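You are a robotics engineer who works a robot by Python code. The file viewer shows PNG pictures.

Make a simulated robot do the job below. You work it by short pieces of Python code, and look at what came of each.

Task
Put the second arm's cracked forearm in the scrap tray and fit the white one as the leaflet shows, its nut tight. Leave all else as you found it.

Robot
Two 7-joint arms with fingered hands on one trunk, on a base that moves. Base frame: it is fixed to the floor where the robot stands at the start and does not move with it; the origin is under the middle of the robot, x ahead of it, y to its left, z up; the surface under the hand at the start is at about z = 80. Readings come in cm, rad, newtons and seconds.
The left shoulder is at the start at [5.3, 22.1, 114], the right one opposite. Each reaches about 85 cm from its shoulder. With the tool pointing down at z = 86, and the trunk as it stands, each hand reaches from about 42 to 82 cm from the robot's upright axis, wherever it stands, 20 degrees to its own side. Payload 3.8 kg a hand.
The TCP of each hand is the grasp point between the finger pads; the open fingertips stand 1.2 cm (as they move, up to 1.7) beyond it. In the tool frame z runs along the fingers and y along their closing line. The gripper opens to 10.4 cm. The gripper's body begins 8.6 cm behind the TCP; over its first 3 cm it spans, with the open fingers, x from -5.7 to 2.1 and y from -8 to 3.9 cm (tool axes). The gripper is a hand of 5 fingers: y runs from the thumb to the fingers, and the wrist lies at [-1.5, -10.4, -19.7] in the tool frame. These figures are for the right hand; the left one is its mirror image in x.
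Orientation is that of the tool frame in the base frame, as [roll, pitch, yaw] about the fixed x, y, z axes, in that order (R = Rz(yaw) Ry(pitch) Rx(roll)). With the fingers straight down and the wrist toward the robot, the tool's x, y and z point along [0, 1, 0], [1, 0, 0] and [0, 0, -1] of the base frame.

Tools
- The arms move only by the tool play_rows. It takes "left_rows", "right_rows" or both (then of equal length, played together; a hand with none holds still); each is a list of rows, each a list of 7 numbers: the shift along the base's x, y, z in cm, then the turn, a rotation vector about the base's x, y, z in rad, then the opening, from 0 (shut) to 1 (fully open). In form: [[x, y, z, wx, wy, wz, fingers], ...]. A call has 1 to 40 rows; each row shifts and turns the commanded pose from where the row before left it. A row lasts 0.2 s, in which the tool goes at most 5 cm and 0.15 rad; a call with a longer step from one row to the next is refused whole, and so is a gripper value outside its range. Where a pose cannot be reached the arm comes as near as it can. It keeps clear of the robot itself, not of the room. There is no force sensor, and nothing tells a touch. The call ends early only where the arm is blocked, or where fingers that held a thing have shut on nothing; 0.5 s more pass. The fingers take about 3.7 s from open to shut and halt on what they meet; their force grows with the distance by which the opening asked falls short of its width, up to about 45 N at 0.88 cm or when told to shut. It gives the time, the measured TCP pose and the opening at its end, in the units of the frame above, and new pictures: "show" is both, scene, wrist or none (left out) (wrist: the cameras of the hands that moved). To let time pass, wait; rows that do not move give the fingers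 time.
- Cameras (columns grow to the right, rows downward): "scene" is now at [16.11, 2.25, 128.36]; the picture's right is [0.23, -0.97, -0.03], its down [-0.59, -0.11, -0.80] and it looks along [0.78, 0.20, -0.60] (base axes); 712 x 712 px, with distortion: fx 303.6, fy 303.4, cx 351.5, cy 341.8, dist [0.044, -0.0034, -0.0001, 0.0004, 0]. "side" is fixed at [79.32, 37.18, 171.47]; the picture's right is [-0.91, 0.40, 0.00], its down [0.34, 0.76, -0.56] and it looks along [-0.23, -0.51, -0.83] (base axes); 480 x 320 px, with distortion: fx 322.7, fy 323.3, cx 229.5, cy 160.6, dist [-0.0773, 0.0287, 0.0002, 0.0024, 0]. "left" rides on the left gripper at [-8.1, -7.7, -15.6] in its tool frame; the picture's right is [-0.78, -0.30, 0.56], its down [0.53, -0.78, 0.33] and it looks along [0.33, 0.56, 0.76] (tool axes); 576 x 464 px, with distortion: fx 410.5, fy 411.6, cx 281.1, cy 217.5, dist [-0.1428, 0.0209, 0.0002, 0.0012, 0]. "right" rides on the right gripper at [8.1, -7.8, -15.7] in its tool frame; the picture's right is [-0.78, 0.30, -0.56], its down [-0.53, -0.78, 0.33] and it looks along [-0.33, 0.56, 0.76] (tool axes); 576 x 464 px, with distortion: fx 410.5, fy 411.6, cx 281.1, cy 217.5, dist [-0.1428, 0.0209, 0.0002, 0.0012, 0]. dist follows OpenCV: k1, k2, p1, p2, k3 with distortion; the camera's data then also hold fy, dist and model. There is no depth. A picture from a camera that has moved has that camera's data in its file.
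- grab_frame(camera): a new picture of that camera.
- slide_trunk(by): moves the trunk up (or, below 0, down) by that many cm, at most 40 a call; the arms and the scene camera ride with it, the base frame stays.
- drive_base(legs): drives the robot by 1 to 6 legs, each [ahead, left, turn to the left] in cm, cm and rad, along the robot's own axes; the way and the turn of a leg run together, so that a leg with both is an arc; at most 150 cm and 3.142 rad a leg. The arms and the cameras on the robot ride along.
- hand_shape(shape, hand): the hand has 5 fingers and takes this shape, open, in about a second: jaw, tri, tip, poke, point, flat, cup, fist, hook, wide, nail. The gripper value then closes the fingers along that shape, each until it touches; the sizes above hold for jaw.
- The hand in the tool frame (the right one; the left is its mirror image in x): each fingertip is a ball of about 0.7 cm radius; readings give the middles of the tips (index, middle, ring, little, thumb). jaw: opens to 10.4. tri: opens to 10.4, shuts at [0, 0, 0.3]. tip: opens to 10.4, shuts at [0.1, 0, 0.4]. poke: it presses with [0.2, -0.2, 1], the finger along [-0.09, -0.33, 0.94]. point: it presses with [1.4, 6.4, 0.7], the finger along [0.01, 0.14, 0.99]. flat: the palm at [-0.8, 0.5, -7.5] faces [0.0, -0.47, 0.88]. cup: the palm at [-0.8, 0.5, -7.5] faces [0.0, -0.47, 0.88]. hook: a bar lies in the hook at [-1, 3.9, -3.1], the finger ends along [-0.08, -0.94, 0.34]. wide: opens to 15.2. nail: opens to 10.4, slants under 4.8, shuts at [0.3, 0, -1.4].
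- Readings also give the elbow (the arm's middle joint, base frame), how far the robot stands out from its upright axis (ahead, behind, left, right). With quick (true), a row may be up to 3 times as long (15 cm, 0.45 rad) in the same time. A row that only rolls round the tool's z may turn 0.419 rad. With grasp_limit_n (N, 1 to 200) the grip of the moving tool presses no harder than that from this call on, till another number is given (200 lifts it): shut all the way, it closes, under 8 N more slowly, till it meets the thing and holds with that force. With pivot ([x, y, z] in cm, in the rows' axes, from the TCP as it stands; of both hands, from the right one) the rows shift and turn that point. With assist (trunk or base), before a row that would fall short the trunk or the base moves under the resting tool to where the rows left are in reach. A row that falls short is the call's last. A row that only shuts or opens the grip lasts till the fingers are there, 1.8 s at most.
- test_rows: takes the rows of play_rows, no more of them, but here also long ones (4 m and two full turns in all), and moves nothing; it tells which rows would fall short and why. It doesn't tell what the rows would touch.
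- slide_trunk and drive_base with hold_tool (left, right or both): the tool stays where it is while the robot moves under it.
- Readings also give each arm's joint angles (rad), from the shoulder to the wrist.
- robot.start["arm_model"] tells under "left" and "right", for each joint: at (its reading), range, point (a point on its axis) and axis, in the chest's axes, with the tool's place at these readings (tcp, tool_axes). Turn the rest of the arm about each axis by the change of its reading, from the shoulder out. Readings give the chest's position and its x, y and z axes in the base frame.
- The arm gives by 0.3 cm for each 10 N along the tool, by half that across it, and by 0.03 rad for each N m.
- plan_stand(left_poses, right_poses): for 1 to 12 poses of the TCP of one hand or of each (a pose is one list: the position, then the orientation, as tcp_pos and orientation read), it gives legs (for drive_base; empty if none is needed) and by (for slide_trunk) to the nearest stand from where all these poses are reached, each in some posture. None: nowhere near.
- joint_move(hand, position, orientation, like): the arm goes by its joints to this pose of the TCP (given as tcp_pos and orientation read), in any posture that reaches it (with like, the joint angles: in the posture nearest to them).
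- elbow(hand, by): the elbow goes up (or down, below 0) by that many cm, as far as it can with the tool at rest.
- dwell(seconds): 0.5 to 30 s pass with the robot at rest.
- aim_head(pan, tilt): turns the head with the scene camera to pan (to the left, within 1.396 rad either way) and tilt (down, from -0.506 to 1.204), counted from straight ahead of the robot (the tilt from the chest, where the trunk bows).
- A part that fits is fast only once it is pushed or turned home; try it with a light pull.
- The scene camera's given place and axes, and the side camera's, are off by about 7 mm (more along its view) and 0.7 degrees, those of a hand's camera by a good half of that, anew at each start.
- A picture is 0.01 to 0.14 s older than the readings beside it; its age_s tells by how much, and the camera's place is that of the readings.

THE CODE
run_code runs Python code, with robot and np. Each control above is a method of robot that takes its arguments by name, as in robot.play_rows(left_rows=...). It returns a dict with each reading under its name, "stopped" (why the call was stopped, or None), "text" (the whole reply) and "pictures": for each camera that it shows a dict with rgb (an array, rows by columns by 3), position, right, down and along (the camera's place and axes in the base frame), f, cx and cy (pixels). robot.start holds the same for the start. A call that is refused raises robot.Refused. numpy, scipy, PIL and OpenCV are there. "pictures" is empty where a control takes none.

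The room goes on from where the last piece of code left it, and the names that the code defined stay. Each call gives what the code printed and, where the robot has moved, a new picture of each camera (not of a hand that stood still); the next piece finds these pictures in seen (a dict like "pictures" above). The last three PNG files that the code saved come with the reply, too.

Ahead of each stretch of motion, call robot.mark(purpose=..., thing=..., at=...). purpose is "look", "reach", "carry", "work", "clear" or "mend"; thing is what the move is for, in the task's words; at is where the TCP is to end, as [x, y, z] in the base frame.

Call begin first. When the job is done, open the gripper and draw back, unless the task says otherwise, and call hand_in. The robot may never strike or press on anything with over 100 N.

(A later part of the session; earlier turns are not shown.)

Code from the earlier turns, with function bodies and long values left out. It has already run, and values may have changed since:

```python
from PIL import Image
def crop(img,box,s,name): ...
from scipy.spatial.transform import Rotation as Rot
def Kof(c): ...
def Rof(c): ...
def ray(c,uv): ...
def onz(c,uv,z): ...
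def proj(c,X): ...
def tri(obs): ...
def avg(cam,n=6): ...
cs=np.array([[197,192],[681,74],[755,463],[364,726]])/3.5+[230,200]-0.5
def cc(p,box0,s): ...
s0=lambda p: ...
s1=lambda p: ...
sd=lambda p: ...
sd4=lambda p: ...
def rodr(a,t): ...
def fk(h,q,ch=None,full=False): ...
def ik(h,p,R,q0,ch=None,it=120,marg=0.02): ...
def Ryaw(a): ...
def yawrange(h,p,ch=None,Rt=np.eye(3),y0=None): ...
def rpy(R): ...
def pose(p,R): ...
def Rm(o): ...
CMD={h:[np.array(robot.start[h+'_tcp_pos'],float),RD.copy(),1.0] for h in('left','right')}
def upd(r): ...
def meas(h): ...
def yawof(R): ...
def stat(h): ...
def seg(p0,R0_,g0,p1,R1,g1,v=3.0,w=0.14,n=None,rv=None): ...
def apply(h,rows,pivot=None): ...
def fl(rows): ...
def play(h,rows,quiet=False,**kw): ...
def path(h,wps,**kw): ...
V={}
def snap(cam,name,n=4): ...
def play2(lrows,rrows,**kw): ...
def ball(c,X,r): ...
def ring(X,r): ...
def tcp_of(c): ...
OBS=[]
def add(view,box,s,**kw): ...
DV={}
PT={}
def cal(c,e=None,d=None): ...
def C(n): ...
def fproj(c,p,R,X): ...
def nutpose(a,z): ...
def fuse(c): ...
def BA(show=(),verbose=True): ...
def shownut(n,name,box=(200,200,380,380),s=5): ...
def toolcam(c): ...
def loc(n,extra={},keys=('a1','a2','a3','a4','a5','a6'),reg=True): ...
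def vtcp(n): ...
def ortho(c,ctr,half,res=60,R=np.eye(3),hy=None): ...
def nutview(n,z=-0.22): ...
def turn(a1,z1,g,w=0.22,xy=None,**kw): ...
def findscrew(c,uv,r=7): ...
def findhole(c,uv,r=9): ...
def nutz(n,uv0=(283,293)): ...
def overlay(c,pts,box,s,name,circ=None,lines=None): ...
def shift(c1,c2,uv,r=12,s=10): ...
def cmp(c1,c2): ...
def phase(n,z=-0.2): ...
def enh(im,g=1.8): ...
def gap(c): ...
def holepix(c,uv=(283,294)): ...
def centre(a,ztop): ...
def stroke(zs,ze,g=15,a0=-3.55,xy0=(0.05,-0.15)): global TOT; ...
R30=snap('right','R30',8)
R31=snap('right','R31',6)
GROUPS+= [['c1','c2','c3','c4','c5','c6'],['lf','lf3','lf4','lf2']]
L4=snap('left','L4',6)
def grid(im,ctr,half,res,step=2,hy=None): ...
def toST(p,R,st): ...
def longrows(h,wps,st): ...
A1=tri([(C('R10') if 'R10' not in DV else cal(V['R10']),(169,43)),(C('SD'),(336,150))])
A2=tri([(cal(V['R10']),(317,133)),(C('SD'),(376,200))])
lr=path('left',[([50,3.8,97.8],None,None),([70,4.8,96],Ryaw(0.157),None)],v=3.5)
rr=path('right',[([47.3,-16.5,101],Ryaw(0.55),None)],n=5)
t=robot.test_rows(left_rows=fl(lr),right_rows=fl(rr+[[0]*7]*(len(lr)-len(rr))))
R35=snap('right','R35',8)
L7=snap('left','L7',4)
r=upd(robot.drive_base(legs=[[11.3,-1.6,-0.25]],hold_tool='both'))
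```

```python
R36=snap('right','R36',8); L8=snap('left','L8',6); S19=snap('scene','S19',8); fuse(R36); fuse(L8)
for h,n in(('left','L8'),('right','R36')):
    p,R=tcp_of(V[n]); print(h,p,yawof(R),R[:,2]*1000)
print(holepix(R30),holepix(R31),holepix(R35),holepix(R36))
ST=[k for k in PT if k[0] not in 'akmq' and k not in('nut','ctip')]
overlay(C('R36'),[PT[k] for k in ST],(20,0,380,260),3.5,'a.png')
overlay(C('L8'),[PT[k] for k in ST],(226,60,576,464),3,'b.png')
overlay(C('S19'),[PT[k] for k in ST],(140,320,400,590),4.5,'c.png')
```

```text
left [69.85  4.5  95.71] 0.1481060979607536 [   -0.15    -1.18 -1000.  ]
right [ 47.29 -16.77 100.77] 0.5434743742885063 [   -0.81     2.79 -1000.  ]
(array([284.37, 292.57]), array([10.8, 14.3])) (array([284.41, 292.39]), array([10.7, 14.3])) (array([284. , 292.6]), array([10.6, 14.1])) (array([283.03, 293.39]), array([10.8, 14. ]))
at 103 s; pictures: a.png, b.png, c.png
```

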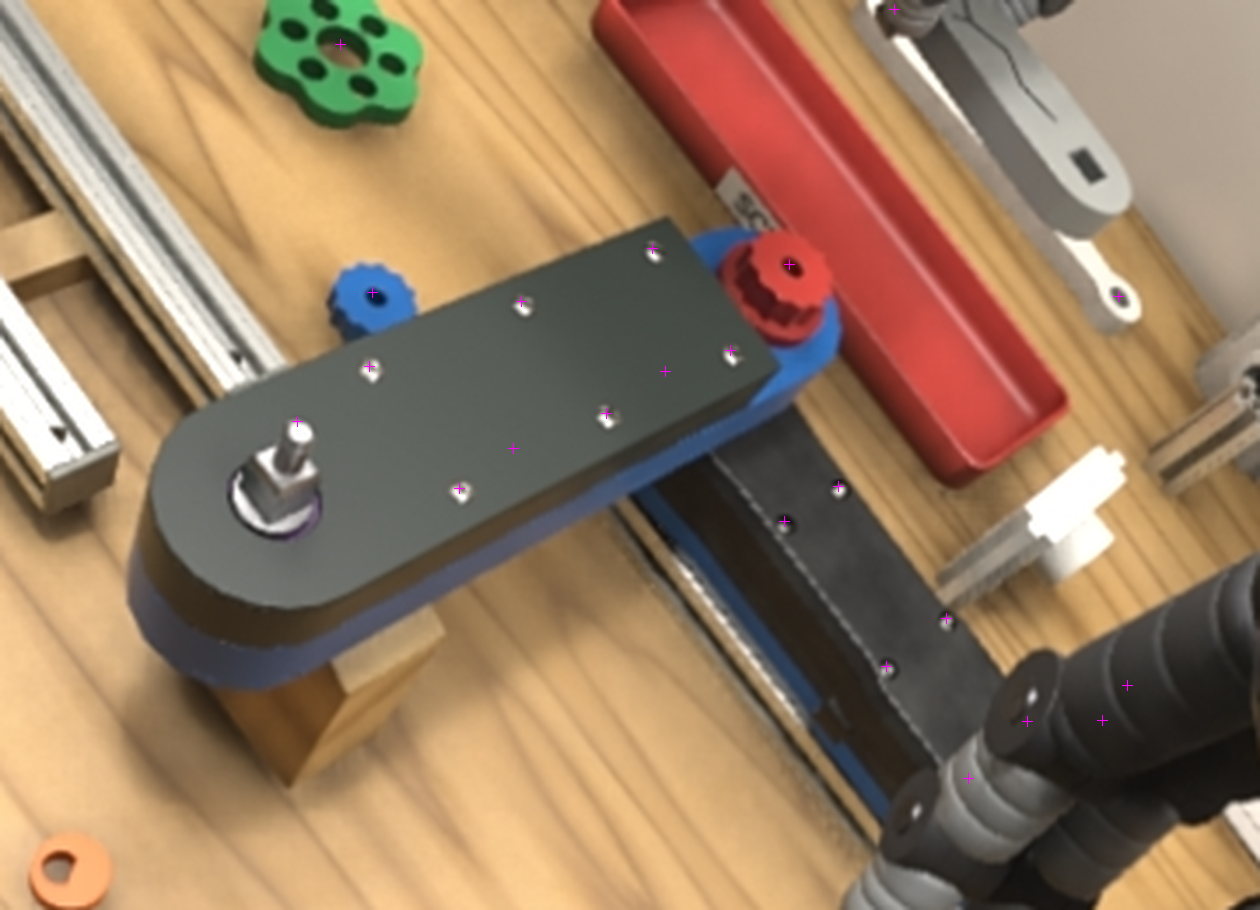

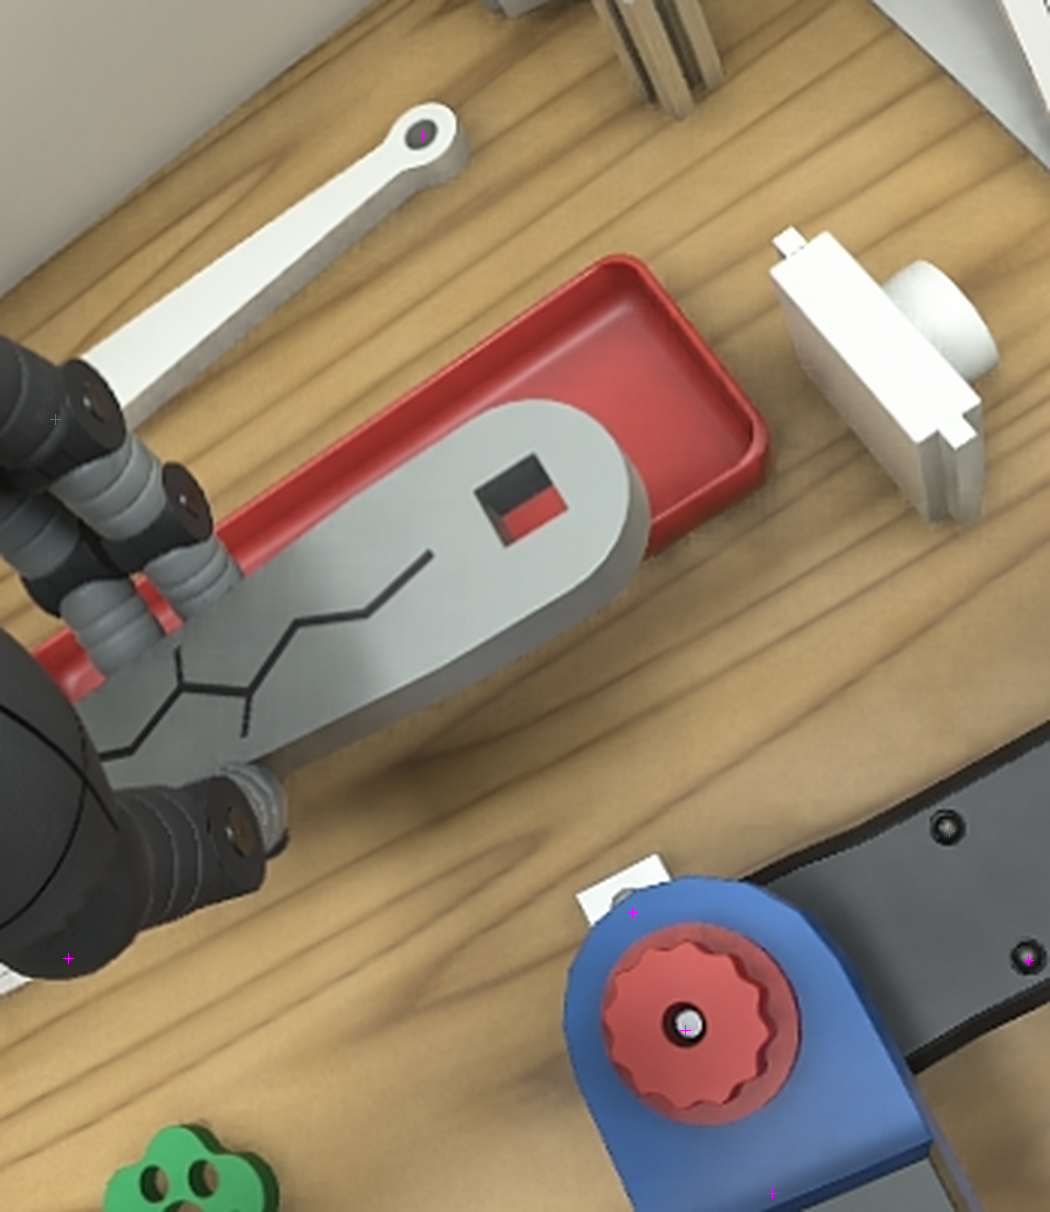

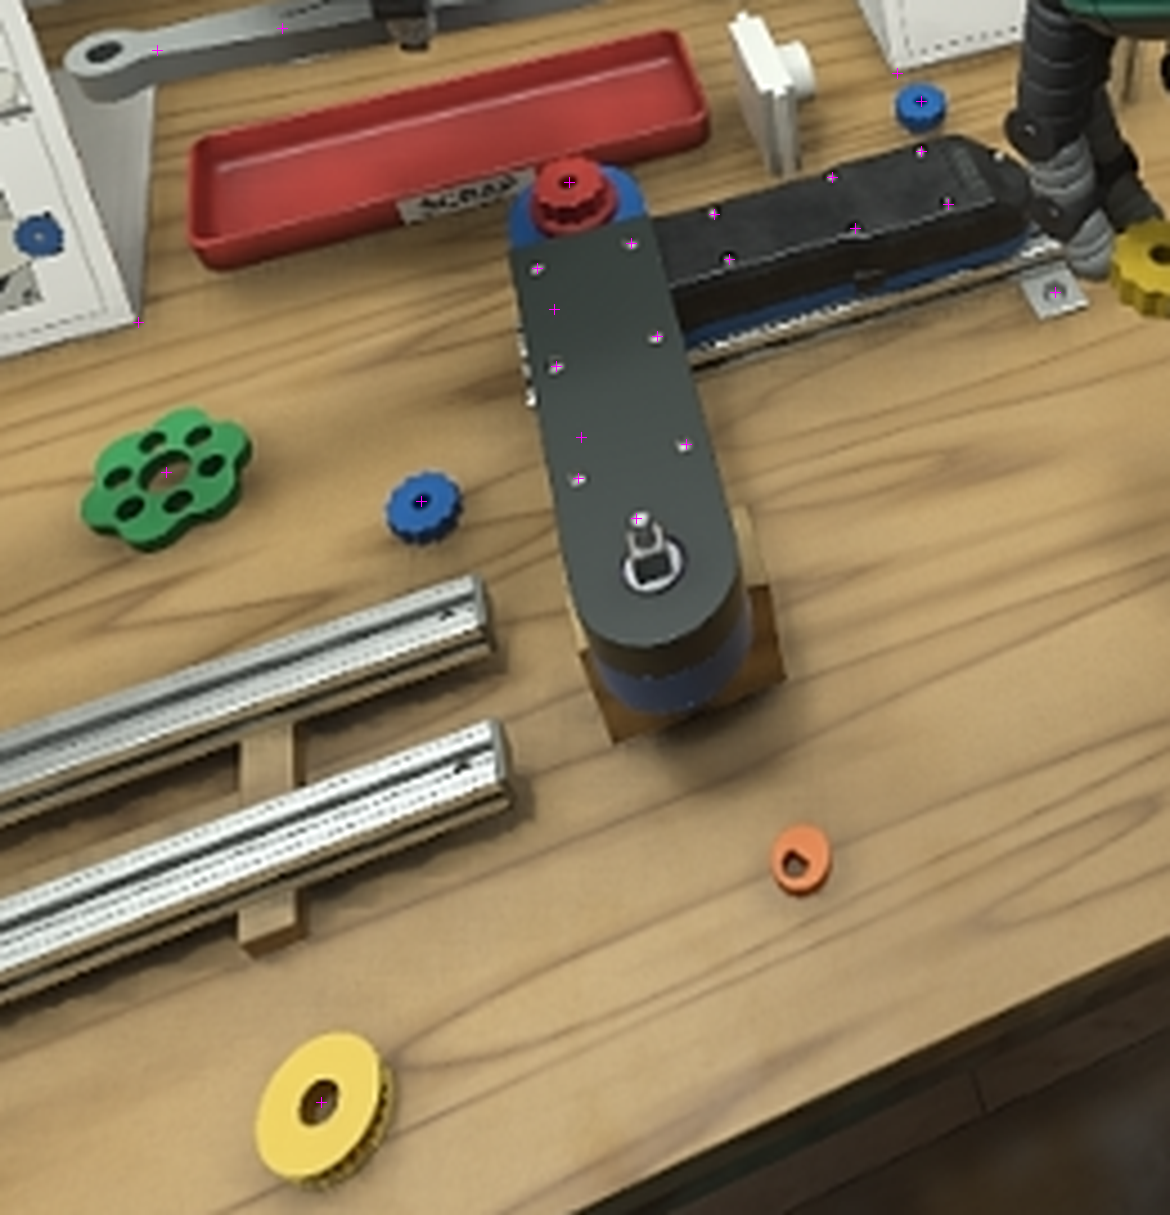

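```python
add('L8',(226,60),3,wtip=(421,134),red=(684,1023),b1=(947,828),b3=(0,0),b2=(1028,957)); OBS[:]=[o for o in OBS if not(o[0]=='L8' and o[1]=='b3')]
add('R36',(20,0),3.5,green=(343,48),blue2=(376,297),red=(793,268),wtip=(1120,298),b1=(840,490),b2=(785,525),b3=(948,622),b4=(888,671),d1=(654,252),d2=(733,355),d3=(524,306),d4=(608,417),d5=(371,370),d6=(461,492),stud2=(299,433))
add('S19',(140,320),4.5,green=(166,470),blue2=(421,500),red=(569,181),blue=(921,101),tab=(1055,293),yel=(319,1101),lf3=(137,320),d1=(537,269),d2=(631,244),d3=(556,367),d4=(656,337),d5=(577,480),d6=(684,445),stud2=(640,519))
GROUPS.append(['d1','d2','d3','d4','d5','d6'])
BA(['stud2','wsq','wtip','lf3','d5','d6','c5','c6'],verbose=False)
DV['R32']=DV['R31']
p,R=tcp_of(L4)
for nm,a,b in(('index DIP',cc((260,425),(226,120),4),cc((473,257),(40,0),4)),('index PIP',cc((127,297),(226,120),4),cc((553,160),(40,0),4)),('thumb IP',cc((318,872),(226,120),4),cc((177,212),(40,0),4))):
    X,e=tri([(C('L4'),a),(C('R32'),b)]); print(nm,R.T@(X-p),e)
for h,n in(('left','L8'),('right','R36')):
    p,R=vtcp(n); print(p); CMD[h]=[p,Ryaw(yawof(R)),0.0]
```

```text
scene [0.4  0.14 0.11] [ 4.97 10.21  0.04] sd [0.08 0.09 0.08] [1.68 1.55 1.49]
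side [ 0.09 -0.27 -0.34] [-0.86 -2.18  2.08] sd [0.3  0.29 0.25] [3.33 3.31 2.59]
left [-0.17  0.   -1.11] [6.53 0.88 6.05] sd [0.05 0.05 0.07] [1.65 1.53 1.51]
right [-0.09 -0.09 -0.77] [ 3.79  2.39 -1.77] sd [0.04 0.04 0.06] [1.35 1.28 1.33]
wtip [90.61 -0.24 81.26] [0.12 0.07 0.13]
wsq [87.85 15.66 81.25] [0.12 0.08 0.13]
lf3 [69.78 19.28 80.26] [0.08 0.07 0.12]
c5 [50.4  -0.73 91.49] [0.04 0.03 0.09]
c6 [50.86 -3.89 91.49] [0.05 0.04 0.09]
d5 [50.4  -0.68 91.46] [0.08 0.06 0.15]
d6 [50.86 -3.85 91.46] [0.09 0.05 0.15]
stud2 [47.09 -2.77 93.92] [0.09 0.07 0.18]
index DIP [-1.99  2.26 -1.18] [array([0.2, 0.3]), array([ 0.2, -0.1])]
index PIP [-2.09  3.01 -3.63] [array([0.2, 0.3]), array([ 0.2, -0.1])]
thumb IP [-1.18 -3.22 -2.15] [array([-0. , -0.2]), array([-0.1, -0. ])]
[69.82  4.5  95.72]
[ 47.28 -16.7  100.78]
at 103 s; pictures: none, as the robot has not moved
```

```python
RT=Ryaw(0.157)
rows=path('left',[([76.0,4.85,90],RT,None),([77.43,4.9,85.5],None,None,dict(v=2.4)),([77.43,4.9,83.2],None,None,dict(v=1.2))],v=3)
t=robot.test_rows(left_rows=fl(rows+[[0,0,-2,0,0,0,0]])); print(t['text']); assert 'every row' in t['text']
play('left',rows)
L9=snap('left','L9',4); fuse(L9); S20=snap('scene','S20',4); SD3=snap('side','SD3',4); R37=snap('right','R37',4); DV['R37']=DV['R36']; print(tcp_of(L9)[0])
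TR=np.array([[78.9,18.1,82.1],[82.5,-4.3,82.1],[75.3,-5.4,82.1],[71.8,17,82.1],[78.9,18.1,82.1]])
overlay(C('L9'),[PT['wtip'],PT['wsq']],(60,0,576,464),2.2,'a.png',lines=[np.concatenate([np.linspace(TR[i],TR[i+1],20) for i in range(4)])])
overlay(C('SD3'),[],(130,190,260,320),6,'b.png')
```

```text
every row is in reach
left fingertips at the last pose, as now bent (base frame): [[79.1, 4.3, 80.9], [78.8, 6.1, 80.9], [76.6, 7.4, 87.8], [76.3, 8.5, 88.4], [75.3, 4.6, 81.0]]
left t 104.6 stop None pos [77.51  4.98 83.17] err [ 0.08  0.08 -0.03] rerr(mrad) [-1.  4.  1.] yaw 0.158 open 2.06
   q [1.175, 0.773, -1.136, 1.559, 0.604, -1.321, 1.175] elbow [45.57, 29.89, 103.37] chest [12.21, -3.43, 114.48] 
   tips [[-0.76, 1.45, 0.42], [0.91, 1.53, 0.4], [2.48, -0.38, -6.5], [3.72, -0.57, -7.12], [0.07, -2.11, 0.3]]
[77.41  5.03 83.18]
at 105 s; pictures: scene, left, side, a.png, b.png
```

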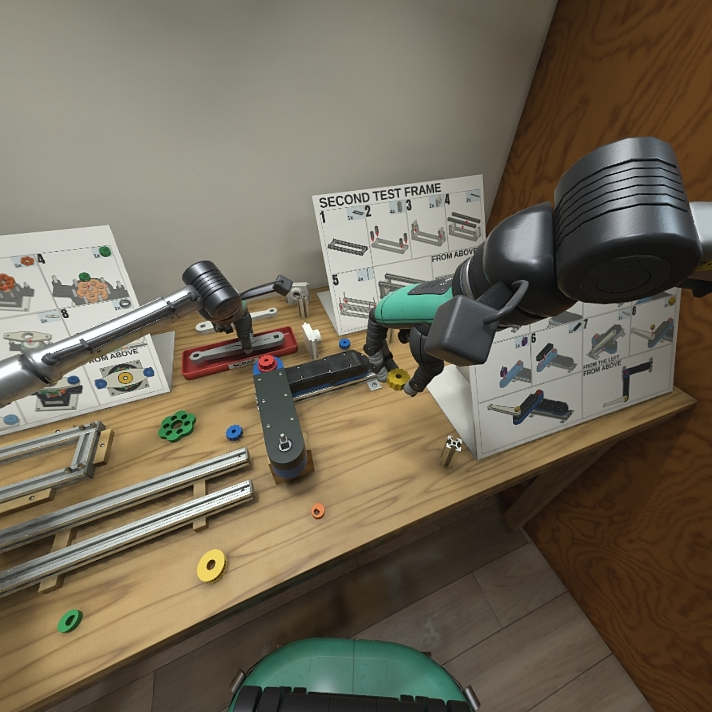

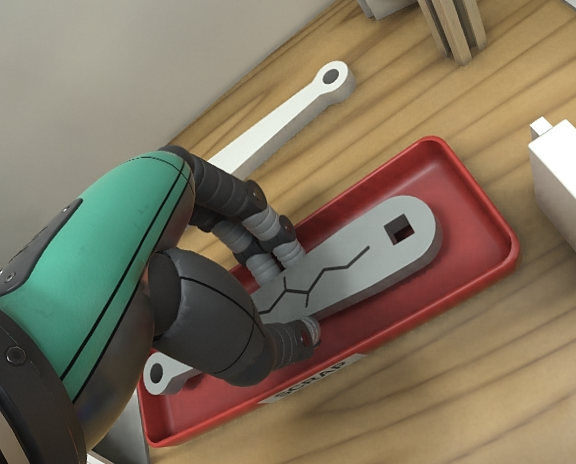

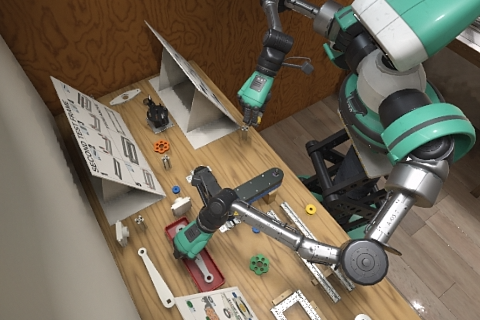

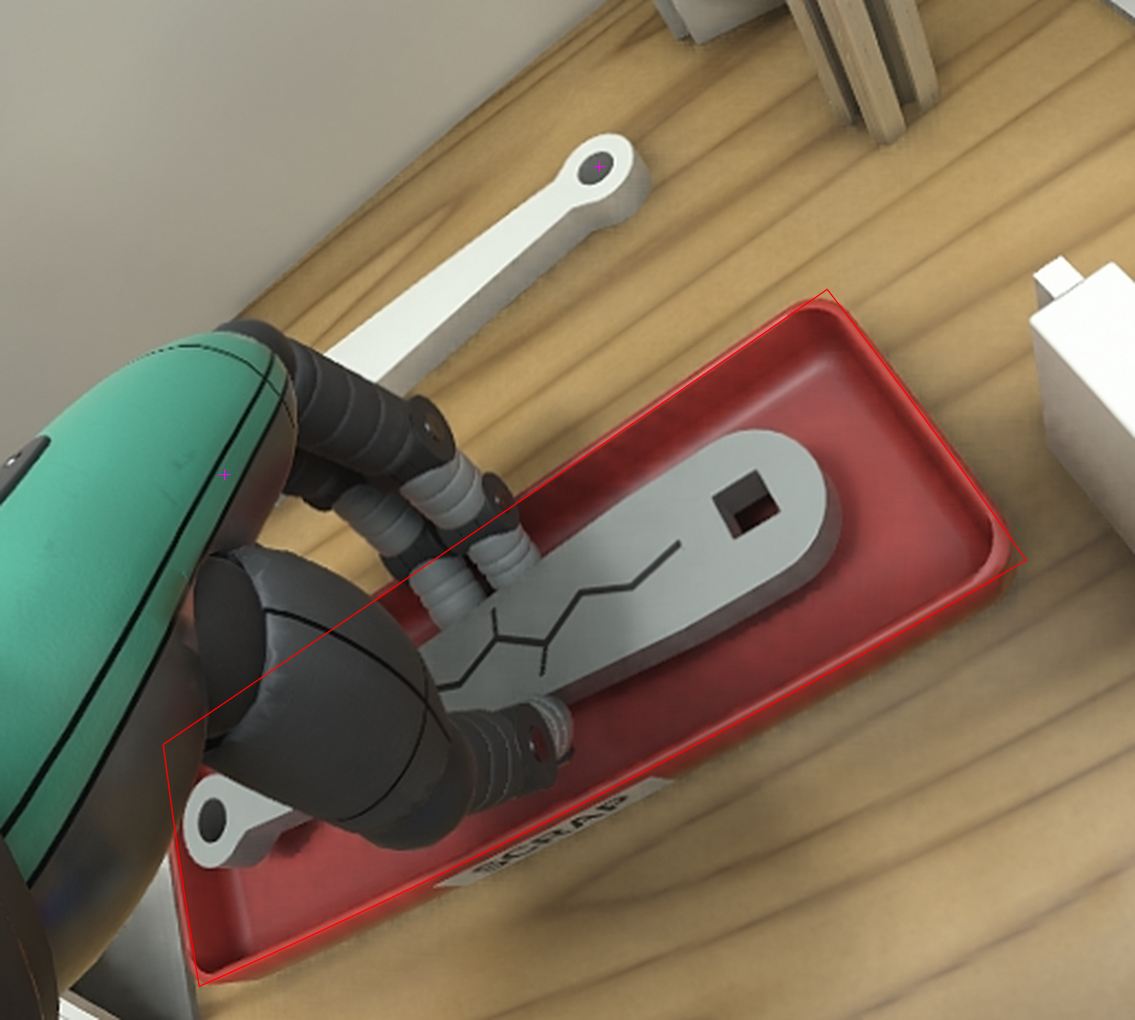

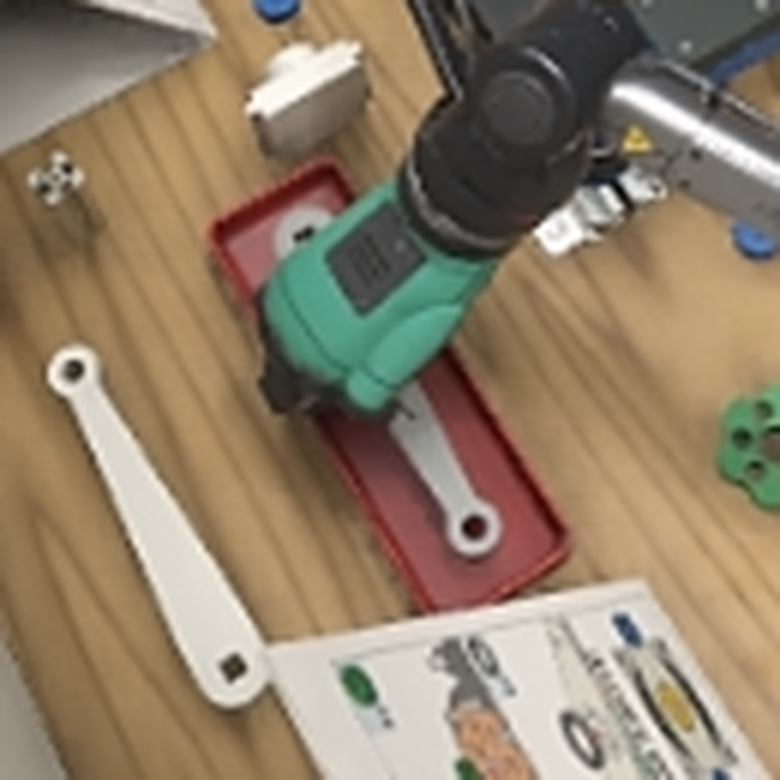

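```python
play('left',[[0,-0.02,-0.55,0,0,0,0]]*3)
L10=snap('left','L10',2)
robot.mark(purpose="clear",thing="cracked forearm",at=[77.4,4.9,85])
play('left',[[0]*6+[0.3]])
L11=snap('left','L11',2)
print('drop',shift(L10,L11,(400,228),18),'tray',shift(L10,L11,(432,140),14))
WD=(PT['wtip']-PT['wsq']); WD[2]=0; WD/=np.linalg.norm(WD); wy=np.arctan2(WD[0],-WD[1]); WG=PT['wsq']+6.3*WD; print(wy,WG)
robot.mark(purpose="reach",thing="white forearm",at=[float(WG[0]),float(WG[1]),81.3])
rows=path('left',[([77.43,4.85,84.5],None,0.3,dict(v=1.5)),([80,5.8,86.3],None,0.4),([WG[0]-1.5,WG[1]-0.6,86],Ryaw(wy),0.44),([WG[0],WG[1],84.2],None,None)],v=2.8)
t=robot.test_rows(left_rows=fl(rows+[[0,0,-3,0,0,0,0.44]])); print(t['text']); assert 'every row' in t['text']
play('left',rows)
L12=snap('left','L12',6); fuse(L12); S21=snap('scene','S21',4); SD4=snap('side','SD4',4); print(tcp_of(L12)[0])
def outline(H,d,z=None):
    d=np.array(d,float); n=np.cross([0,0,1],d); n/=np.linalg.norm(n); H=np.array(H,float)
    o=[H+1.55*(np.cos(a)*d+np.sin(a)*n) for a in np.linspace(np.pi/2,1.5*np.pi,15)]+[H+d*s-n*(1.55-0.8*s/15) for s in np.linspace(0,15,15)]+[H+16.1*d+1.15*(np.cos(a)*d+np.sin(a)*n) for a in np.linspace(-2.4,2.4,20)]+[H+d*s+n*(1.55-0.8*s/15) for s in np.linspace(15,0,15)]
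    sq=[H+0.52*(a*d+b*n) for a,b in((1,1),(1,-1),(-1,-1),(-1,1),(1,1))]
    return [o,sq]
overlay(C('L12'),[PT['wtip'],PT['wsq'],PT['lf4']],(100,100,576,464),2.8,'a.png',lines=outline(PT['wsq'],WD))
overlay(C('SD4'),[],(130,190,260,320),6,'b.png')
```

```text
left t 105.6 stop None pos [77.48  4.84 81.71] err [ 0.05 -0.    0.16] rerr(mrad) [ 1.  1. -1.] yaw 0.156 open 1.99
   q [1.152, 0.764, -1.143, 1.541, 0.579, -1.293, 1.187] elbow [45.46, 29.8, 102.64] chest [12.02, -3.33, 114.54] 
   tips [[-0.8, 1.46, 0.36], [0.93, 1.38, 0.36], [2.48, -0.38, -6.5], [3.72, -0.57, -7.12], [0.04, -2.15, 0.34]]
left t 107.3 stop None pos [77.36  4.82 81.89] err [-0.07 -0.02  0.34] rerr(mrad) [ 0. -2.  1.] yaw 0.158 open 2.9
   q [1.154, 0.764, -1.141, 1.541, 0.579, -1.297, 1.187] elbow [45.58, 29.92, 102.84] chest [11.98, -3.34, 114.54] 
   tips [[-0.74, 2.11, 0.38], [0.95, 1.51, 0.22], [2.48, -0.38, -6.5], [3.72, -0.57, -7.12], [-0.06, -2.18, 0.27]]
drop (array([-3.4, -6.2]), 0.9) tray (array([1.6, 4.6]), 0.99)
0.1716611975805792 [88.93  9.46 81.25]
every row is in reach
left fingertips at the last pose, as now bent (base frame): [[91.1, 9.1, 80.9], [90.4, 10.8, 81.1], [88.1, 11.9, 87.8], [87.7, 13.1, 88.4], [86.5, 9.2, 81.0]]
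left t 109.8 stop None pos [89.14  9.78 84.54] err [0.21 0.32 0.34] rerr(mrad) [-4.  8.  2.] yaw 0.173 open 4.59
   q [1.328, 0.545, -1.061, 0.894, 0.691, -1.103, 0.791] elbow [48.94, 23.25, 105.11] chest [12.23, -3.28, 114.54] 
   tips [[-0.81, 3.0, 0.43], [0.8, 3.05, 0.33], [2.54, -0.72, -5.52], [3.72, -0.78, -6.14], [-0.05, -3.05, 0.32]]
[89.05  9.78 84.63]
at 110 s; pictures: scene, left, side, a.png, b.png
```

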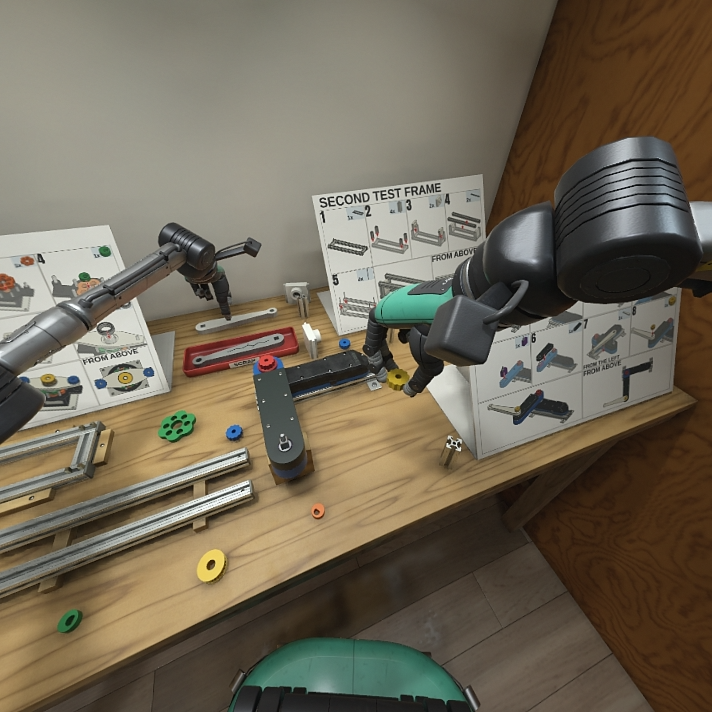

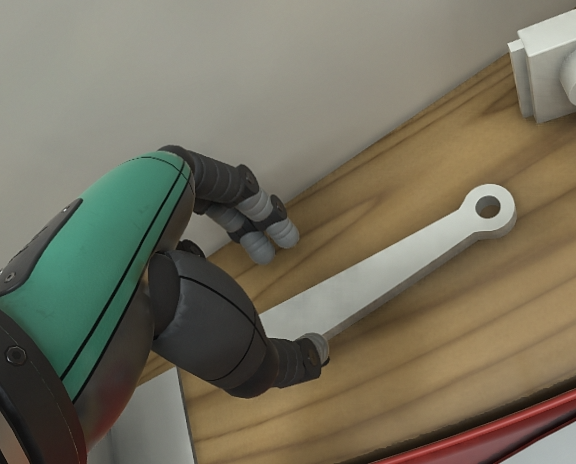

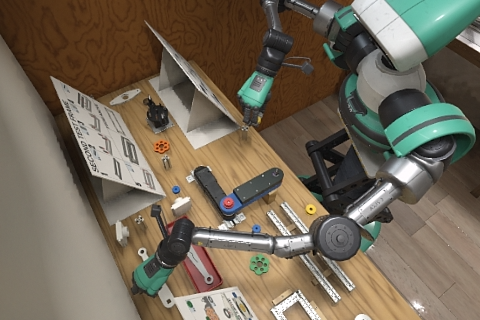

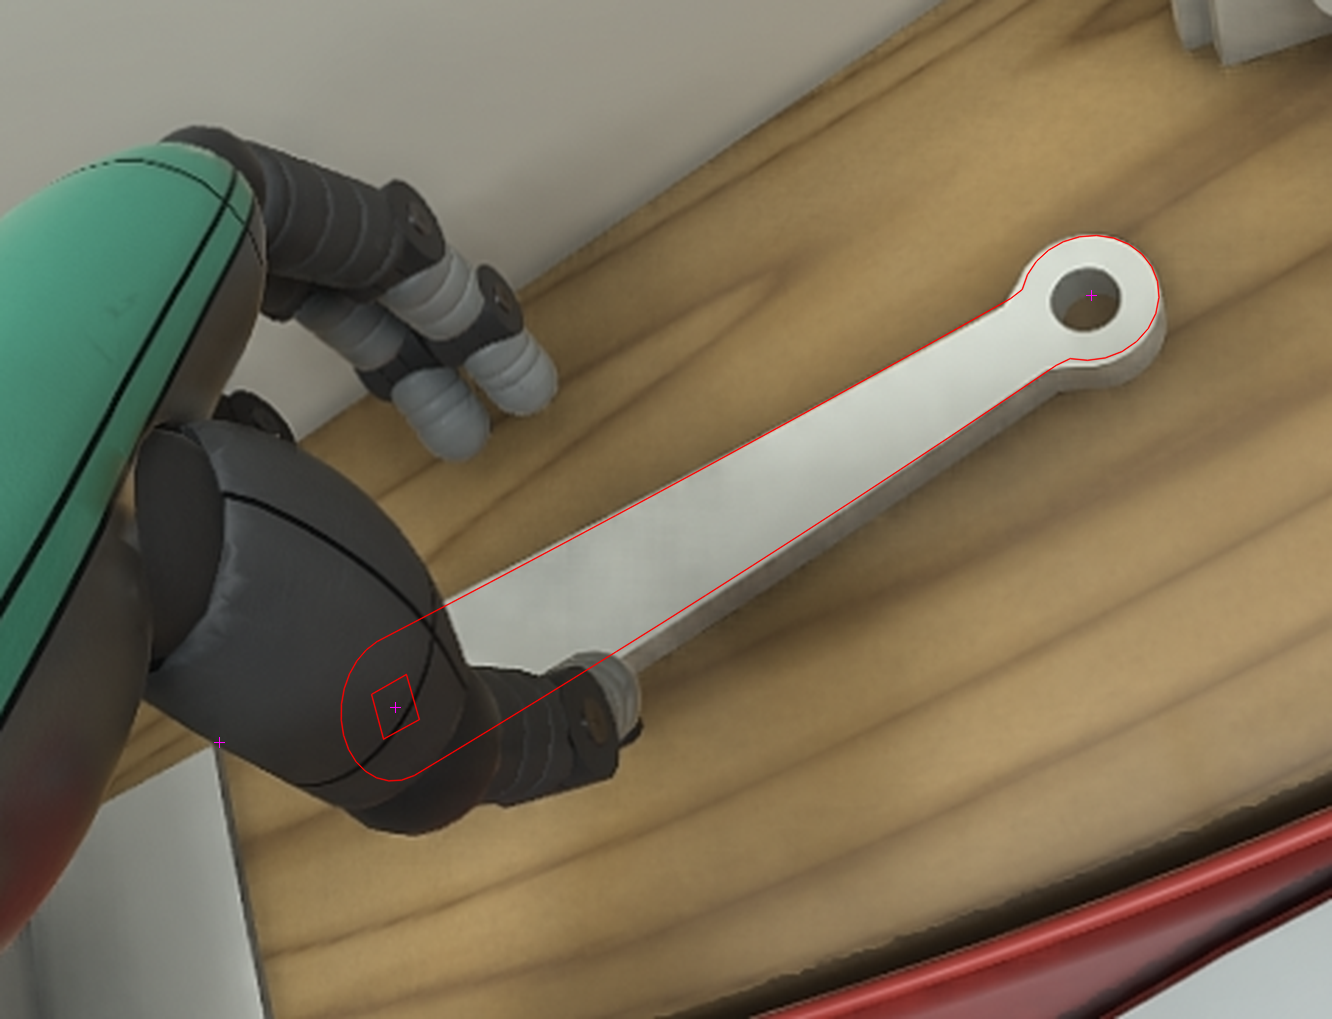

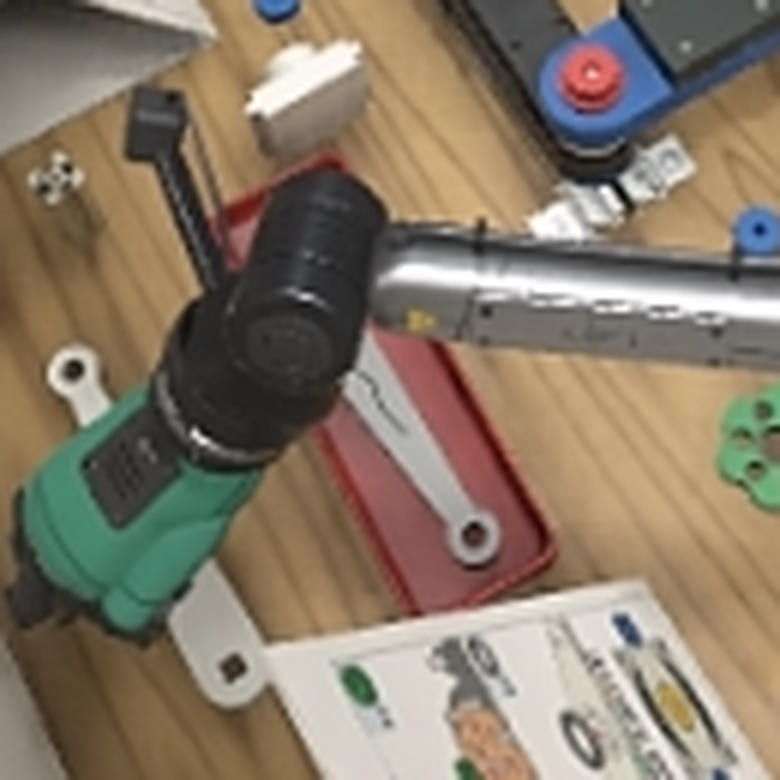

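```python
add('L12',(100,100),2.8,wtip=(1085.5,299.5),lf4=(214,746)); add('L9',(60,0),2.2,wtip=(596,168))
BA(['wsq','wtip','lf4','lf3'],verbose=False)
c=C('L12')
# thickness from the near side wall
for top,bot in(((850,508),(862,526)),((700,604),(712,623))):
    X=onz(c,cc(top,(100,100),2.8),PT['wtip'][2]); n_=np.array([np.cos(wy+0.053),np.sin(wy+0.053),0]); d=ray(c,cc(bot,(100,100),2.8)); t_=((X-c['position'])@n_)/(d@n_); print('bottom',c['position']+t_*d)
WD=(PT['wtip']-PT['wsq']); print(np.linalg.norm(WD)); WD[2]=0; WD/=np.linalg.norm(WD); wy=np.arctan2(WD[0],-WD[1]); WG=PT['wsq']+6.3*WD
p,R=vtcp('L12'); print('vis',p,'target',WG,wy)
CMD['left'][0]=p.copy()
rows=path('left',[([WG[0],WG[1],82.2],Ryaw(wy),0.38,dict(v=1.0)),([WG[0],WG[1],81.42],None,None,dict(v=0.3))])
play('left',rows)
L13=snap('left','L13',6); fuse(L13); S22=snap('scene','S22',4); print(tcp_of(L13)[0])
c=C('L13'); p,R=tcp_of(L13); tp=p+L13['left_tips'][[0,1,4]]@R.T; print(tp)
overlay(c,[PT['wtip'],PT['wsq'],PT['lf4']],(160,140,560,420),3.4,'a.png',lines=outline(PT['wsq'],WD))
overlay(C('S22'),[],(180,270,310,380),8,'b.png')
```

```text
scene [0.42 0.14 0.12] [ 5.2   9.46 -0.42] sd [0.07 0.09 0.08] [1.58 1.37 1.42]
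side [ 0.11 -0.24 -0.29] [-0.62 -2.29  1.32] sd [0.3  0.29 0.21] [3.29 3.31 2.47]
left [-0.15 -0.   -1.12] [6.26 0.64 5.4 ] sd [0.05 0.05 0.07] [1.44 1.43 1.4 ]
right [-0.08 -0.08 -0.77] [ 4.51  2.11 -2.36] sd [0.04 0.04 0.06] [1.19 1.15 1.23]
wtip [90.55 -0.19 81.31] [0.08 0.06 0.11]
wsq [87.78 15.69 81.31] [0.09 0.07 0.11]
lf3 [69.72 19.28 80.33] [0.07 0.06 0.1 ]
lf4 [88.51 22.17 80.34] [0.09 0.09 0.1 ]
bottom [88.56  5.06 80.12]
bottom [87.77  8.51 80.01]
16.119834968990578
vis [89.06  9.74 84.61] target [88.86  9.48 81.31] 0.17289425665294034
left t 111.5 stop None pos [88.72  9.27 81.3 ] err [-0.14 -0.21 -0.12] rerr(mrad) [-2.  3. -1.] yaw 0.172 open 4.01
   q [1.295, 0.532, -1.11, 0.873, 0.684, -1.035, 0.838] elbow [48.66, 22.91, 104.31] chest [12.05, -3.39, 114.51] 
   tips [[-0.81, 2.74, 0.45], [0.9, 2.65, 0.41], [2.54, -0.72, -5.52], [3.62, -0.82, -6.19], [0.07, -2.82, 0.2]]
[88.69  9.29 81.27]
[[91.53  8.96 80.82]
 [91.15 10.63 80.86]
 [85.9   8.87 81.08]]
at 111 s; pictures: scene, left, side, a.png, b.png
```

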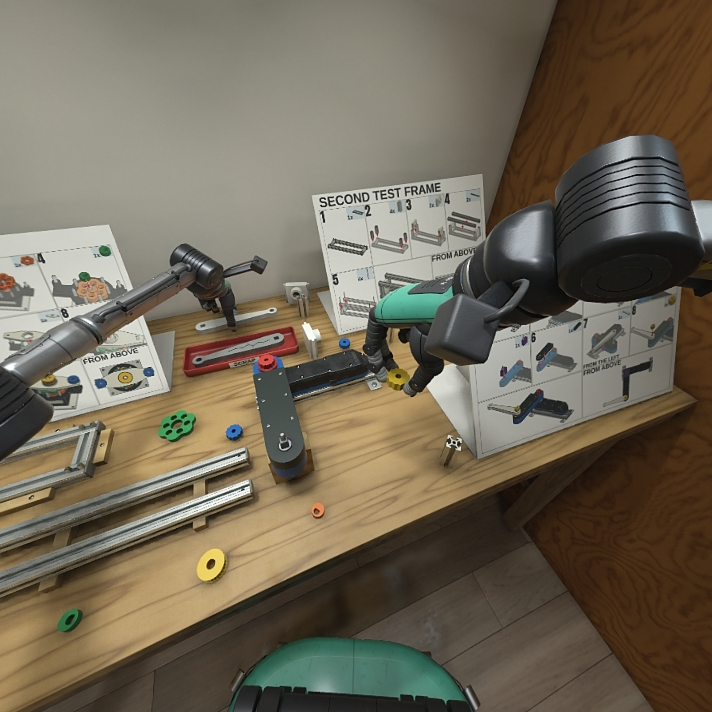

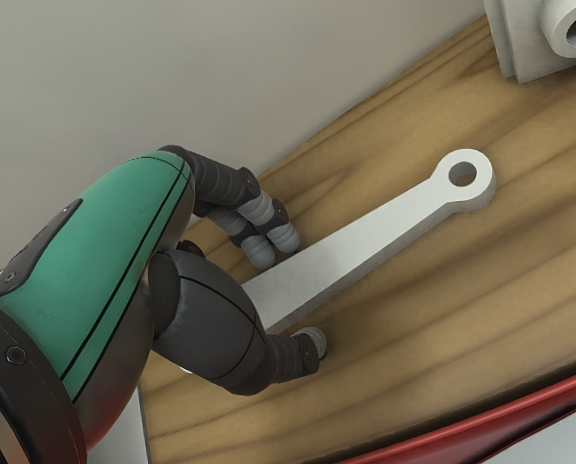

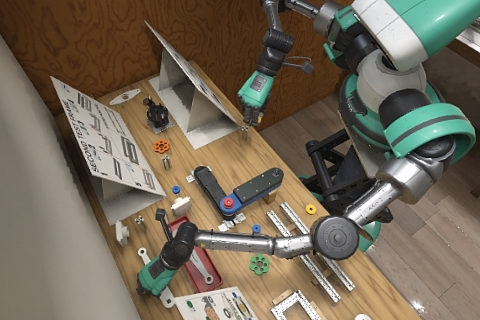

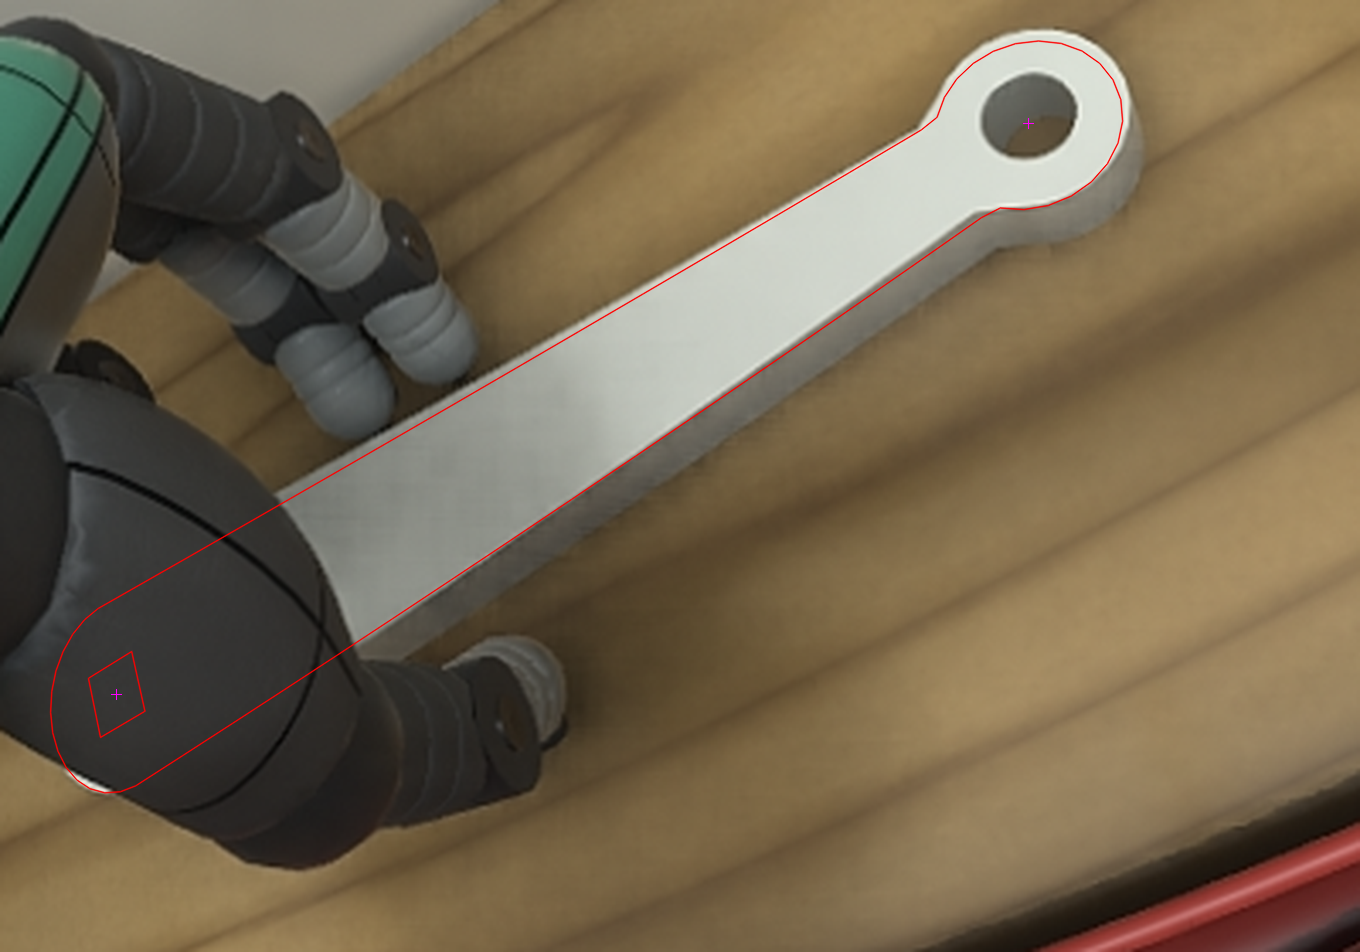

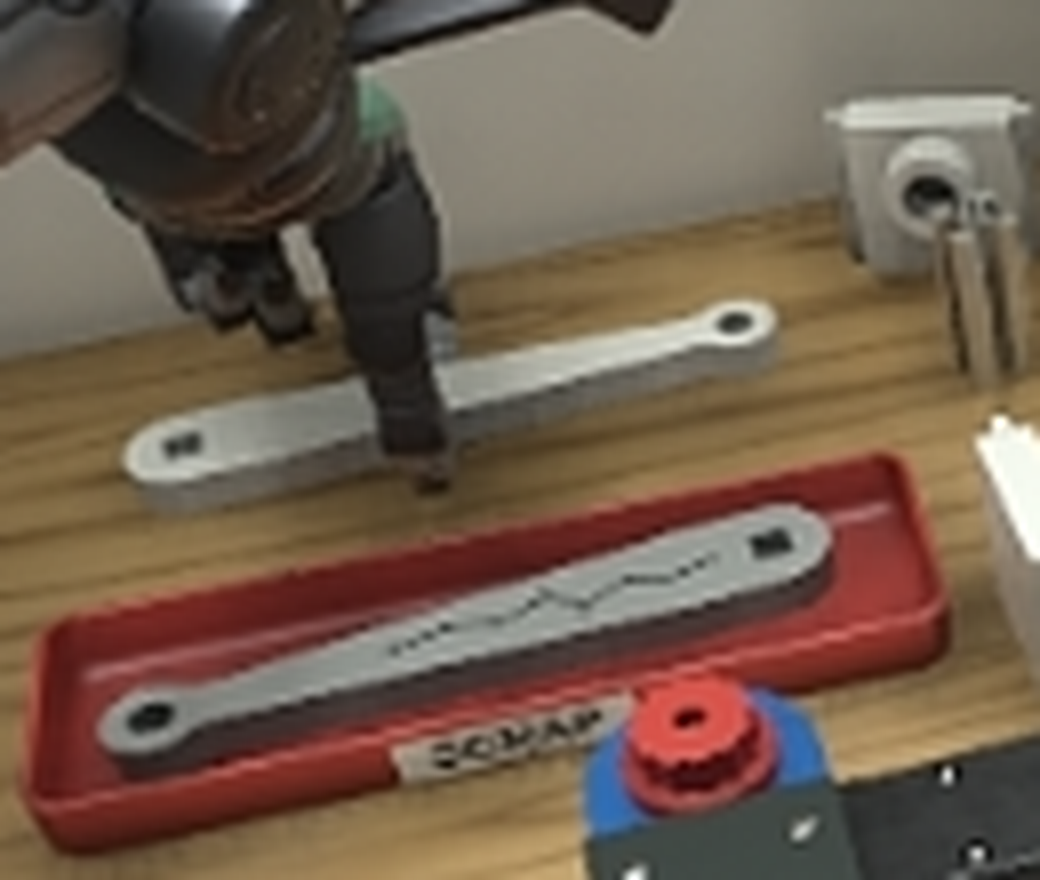

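```python
play('left',[[0]*6+[0.0]],grasp_limit_n=20)
L14=snap('left','L14',6); fuse(L14)
robot.mark(purpose="carry",thing="white forearm to the arm's shaft",at=[46.2,3.5,92.8])
play('left',[[0,0,0.5,0,0,0,0],[0,0,0.8,0,0,0,0],[0,0,1.2,0,0,0,0]])
L15=snap('left','L15',6); fuse(L15); S23=snap('scene','S23',4)
print(shift(L13,L14,(462,174),26,14),shift(L14,L15,(462,174),26))
Image.fromarray(np.vstack([overlay(C(n),[],(160,130,560,390),2.4,None) for n in('L14','L15')])).save('a.png')
overlay(C('S23'),[],(180,270,310,380),8,'b.png')
```

```text
left t 113.4 stop None pos [88.69  9.25 81.16] err [-0.17 -0.23 -0.26] rerr(mrad) [-3.  3. -3.] yaw 0.170 open 1.76
   q [1.297, 0.532, -1.11, 0.873, 0.686, -1.035, 0.836] elbow [48.66, 22.91, 104.31] chest [12.08, -3.4, 114.51] 
   tips [[-0.95, 1.48, 0.46], [1.0, 1.56, 0.42], [2.49, -0.69, -6.09], [3.63, -0.69, -6.69], [-0.04, -2.0, 0.34]]
left t 114.5 stop None pos [88.69  9.24 83.58] err [-0.17 -0.24 -0.34] rerr(mrad) [-2.  4. -1.] yaw 0.172 open 1.7
   q [1.321, 0.548, -1.094, 0.911, 0.693, -1.089, 0.827] elbow [48.71, 23.25, 104.77] chest [12.15, -3.28, 114.53] 
   tips [[-0.95, 1.48, 0.46], [1.0, 1.56, 0.42], [2.57, -0.53, -6.51], [3.7, -0.62, -6.97], [-0.04, -2.0, 0.34]]
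(array([0.6, 4.8]), 1.0) (array([-1. , -1.4]), 0.99)
at 114 s; pictures: scene, left, side, a.png, b.png
```

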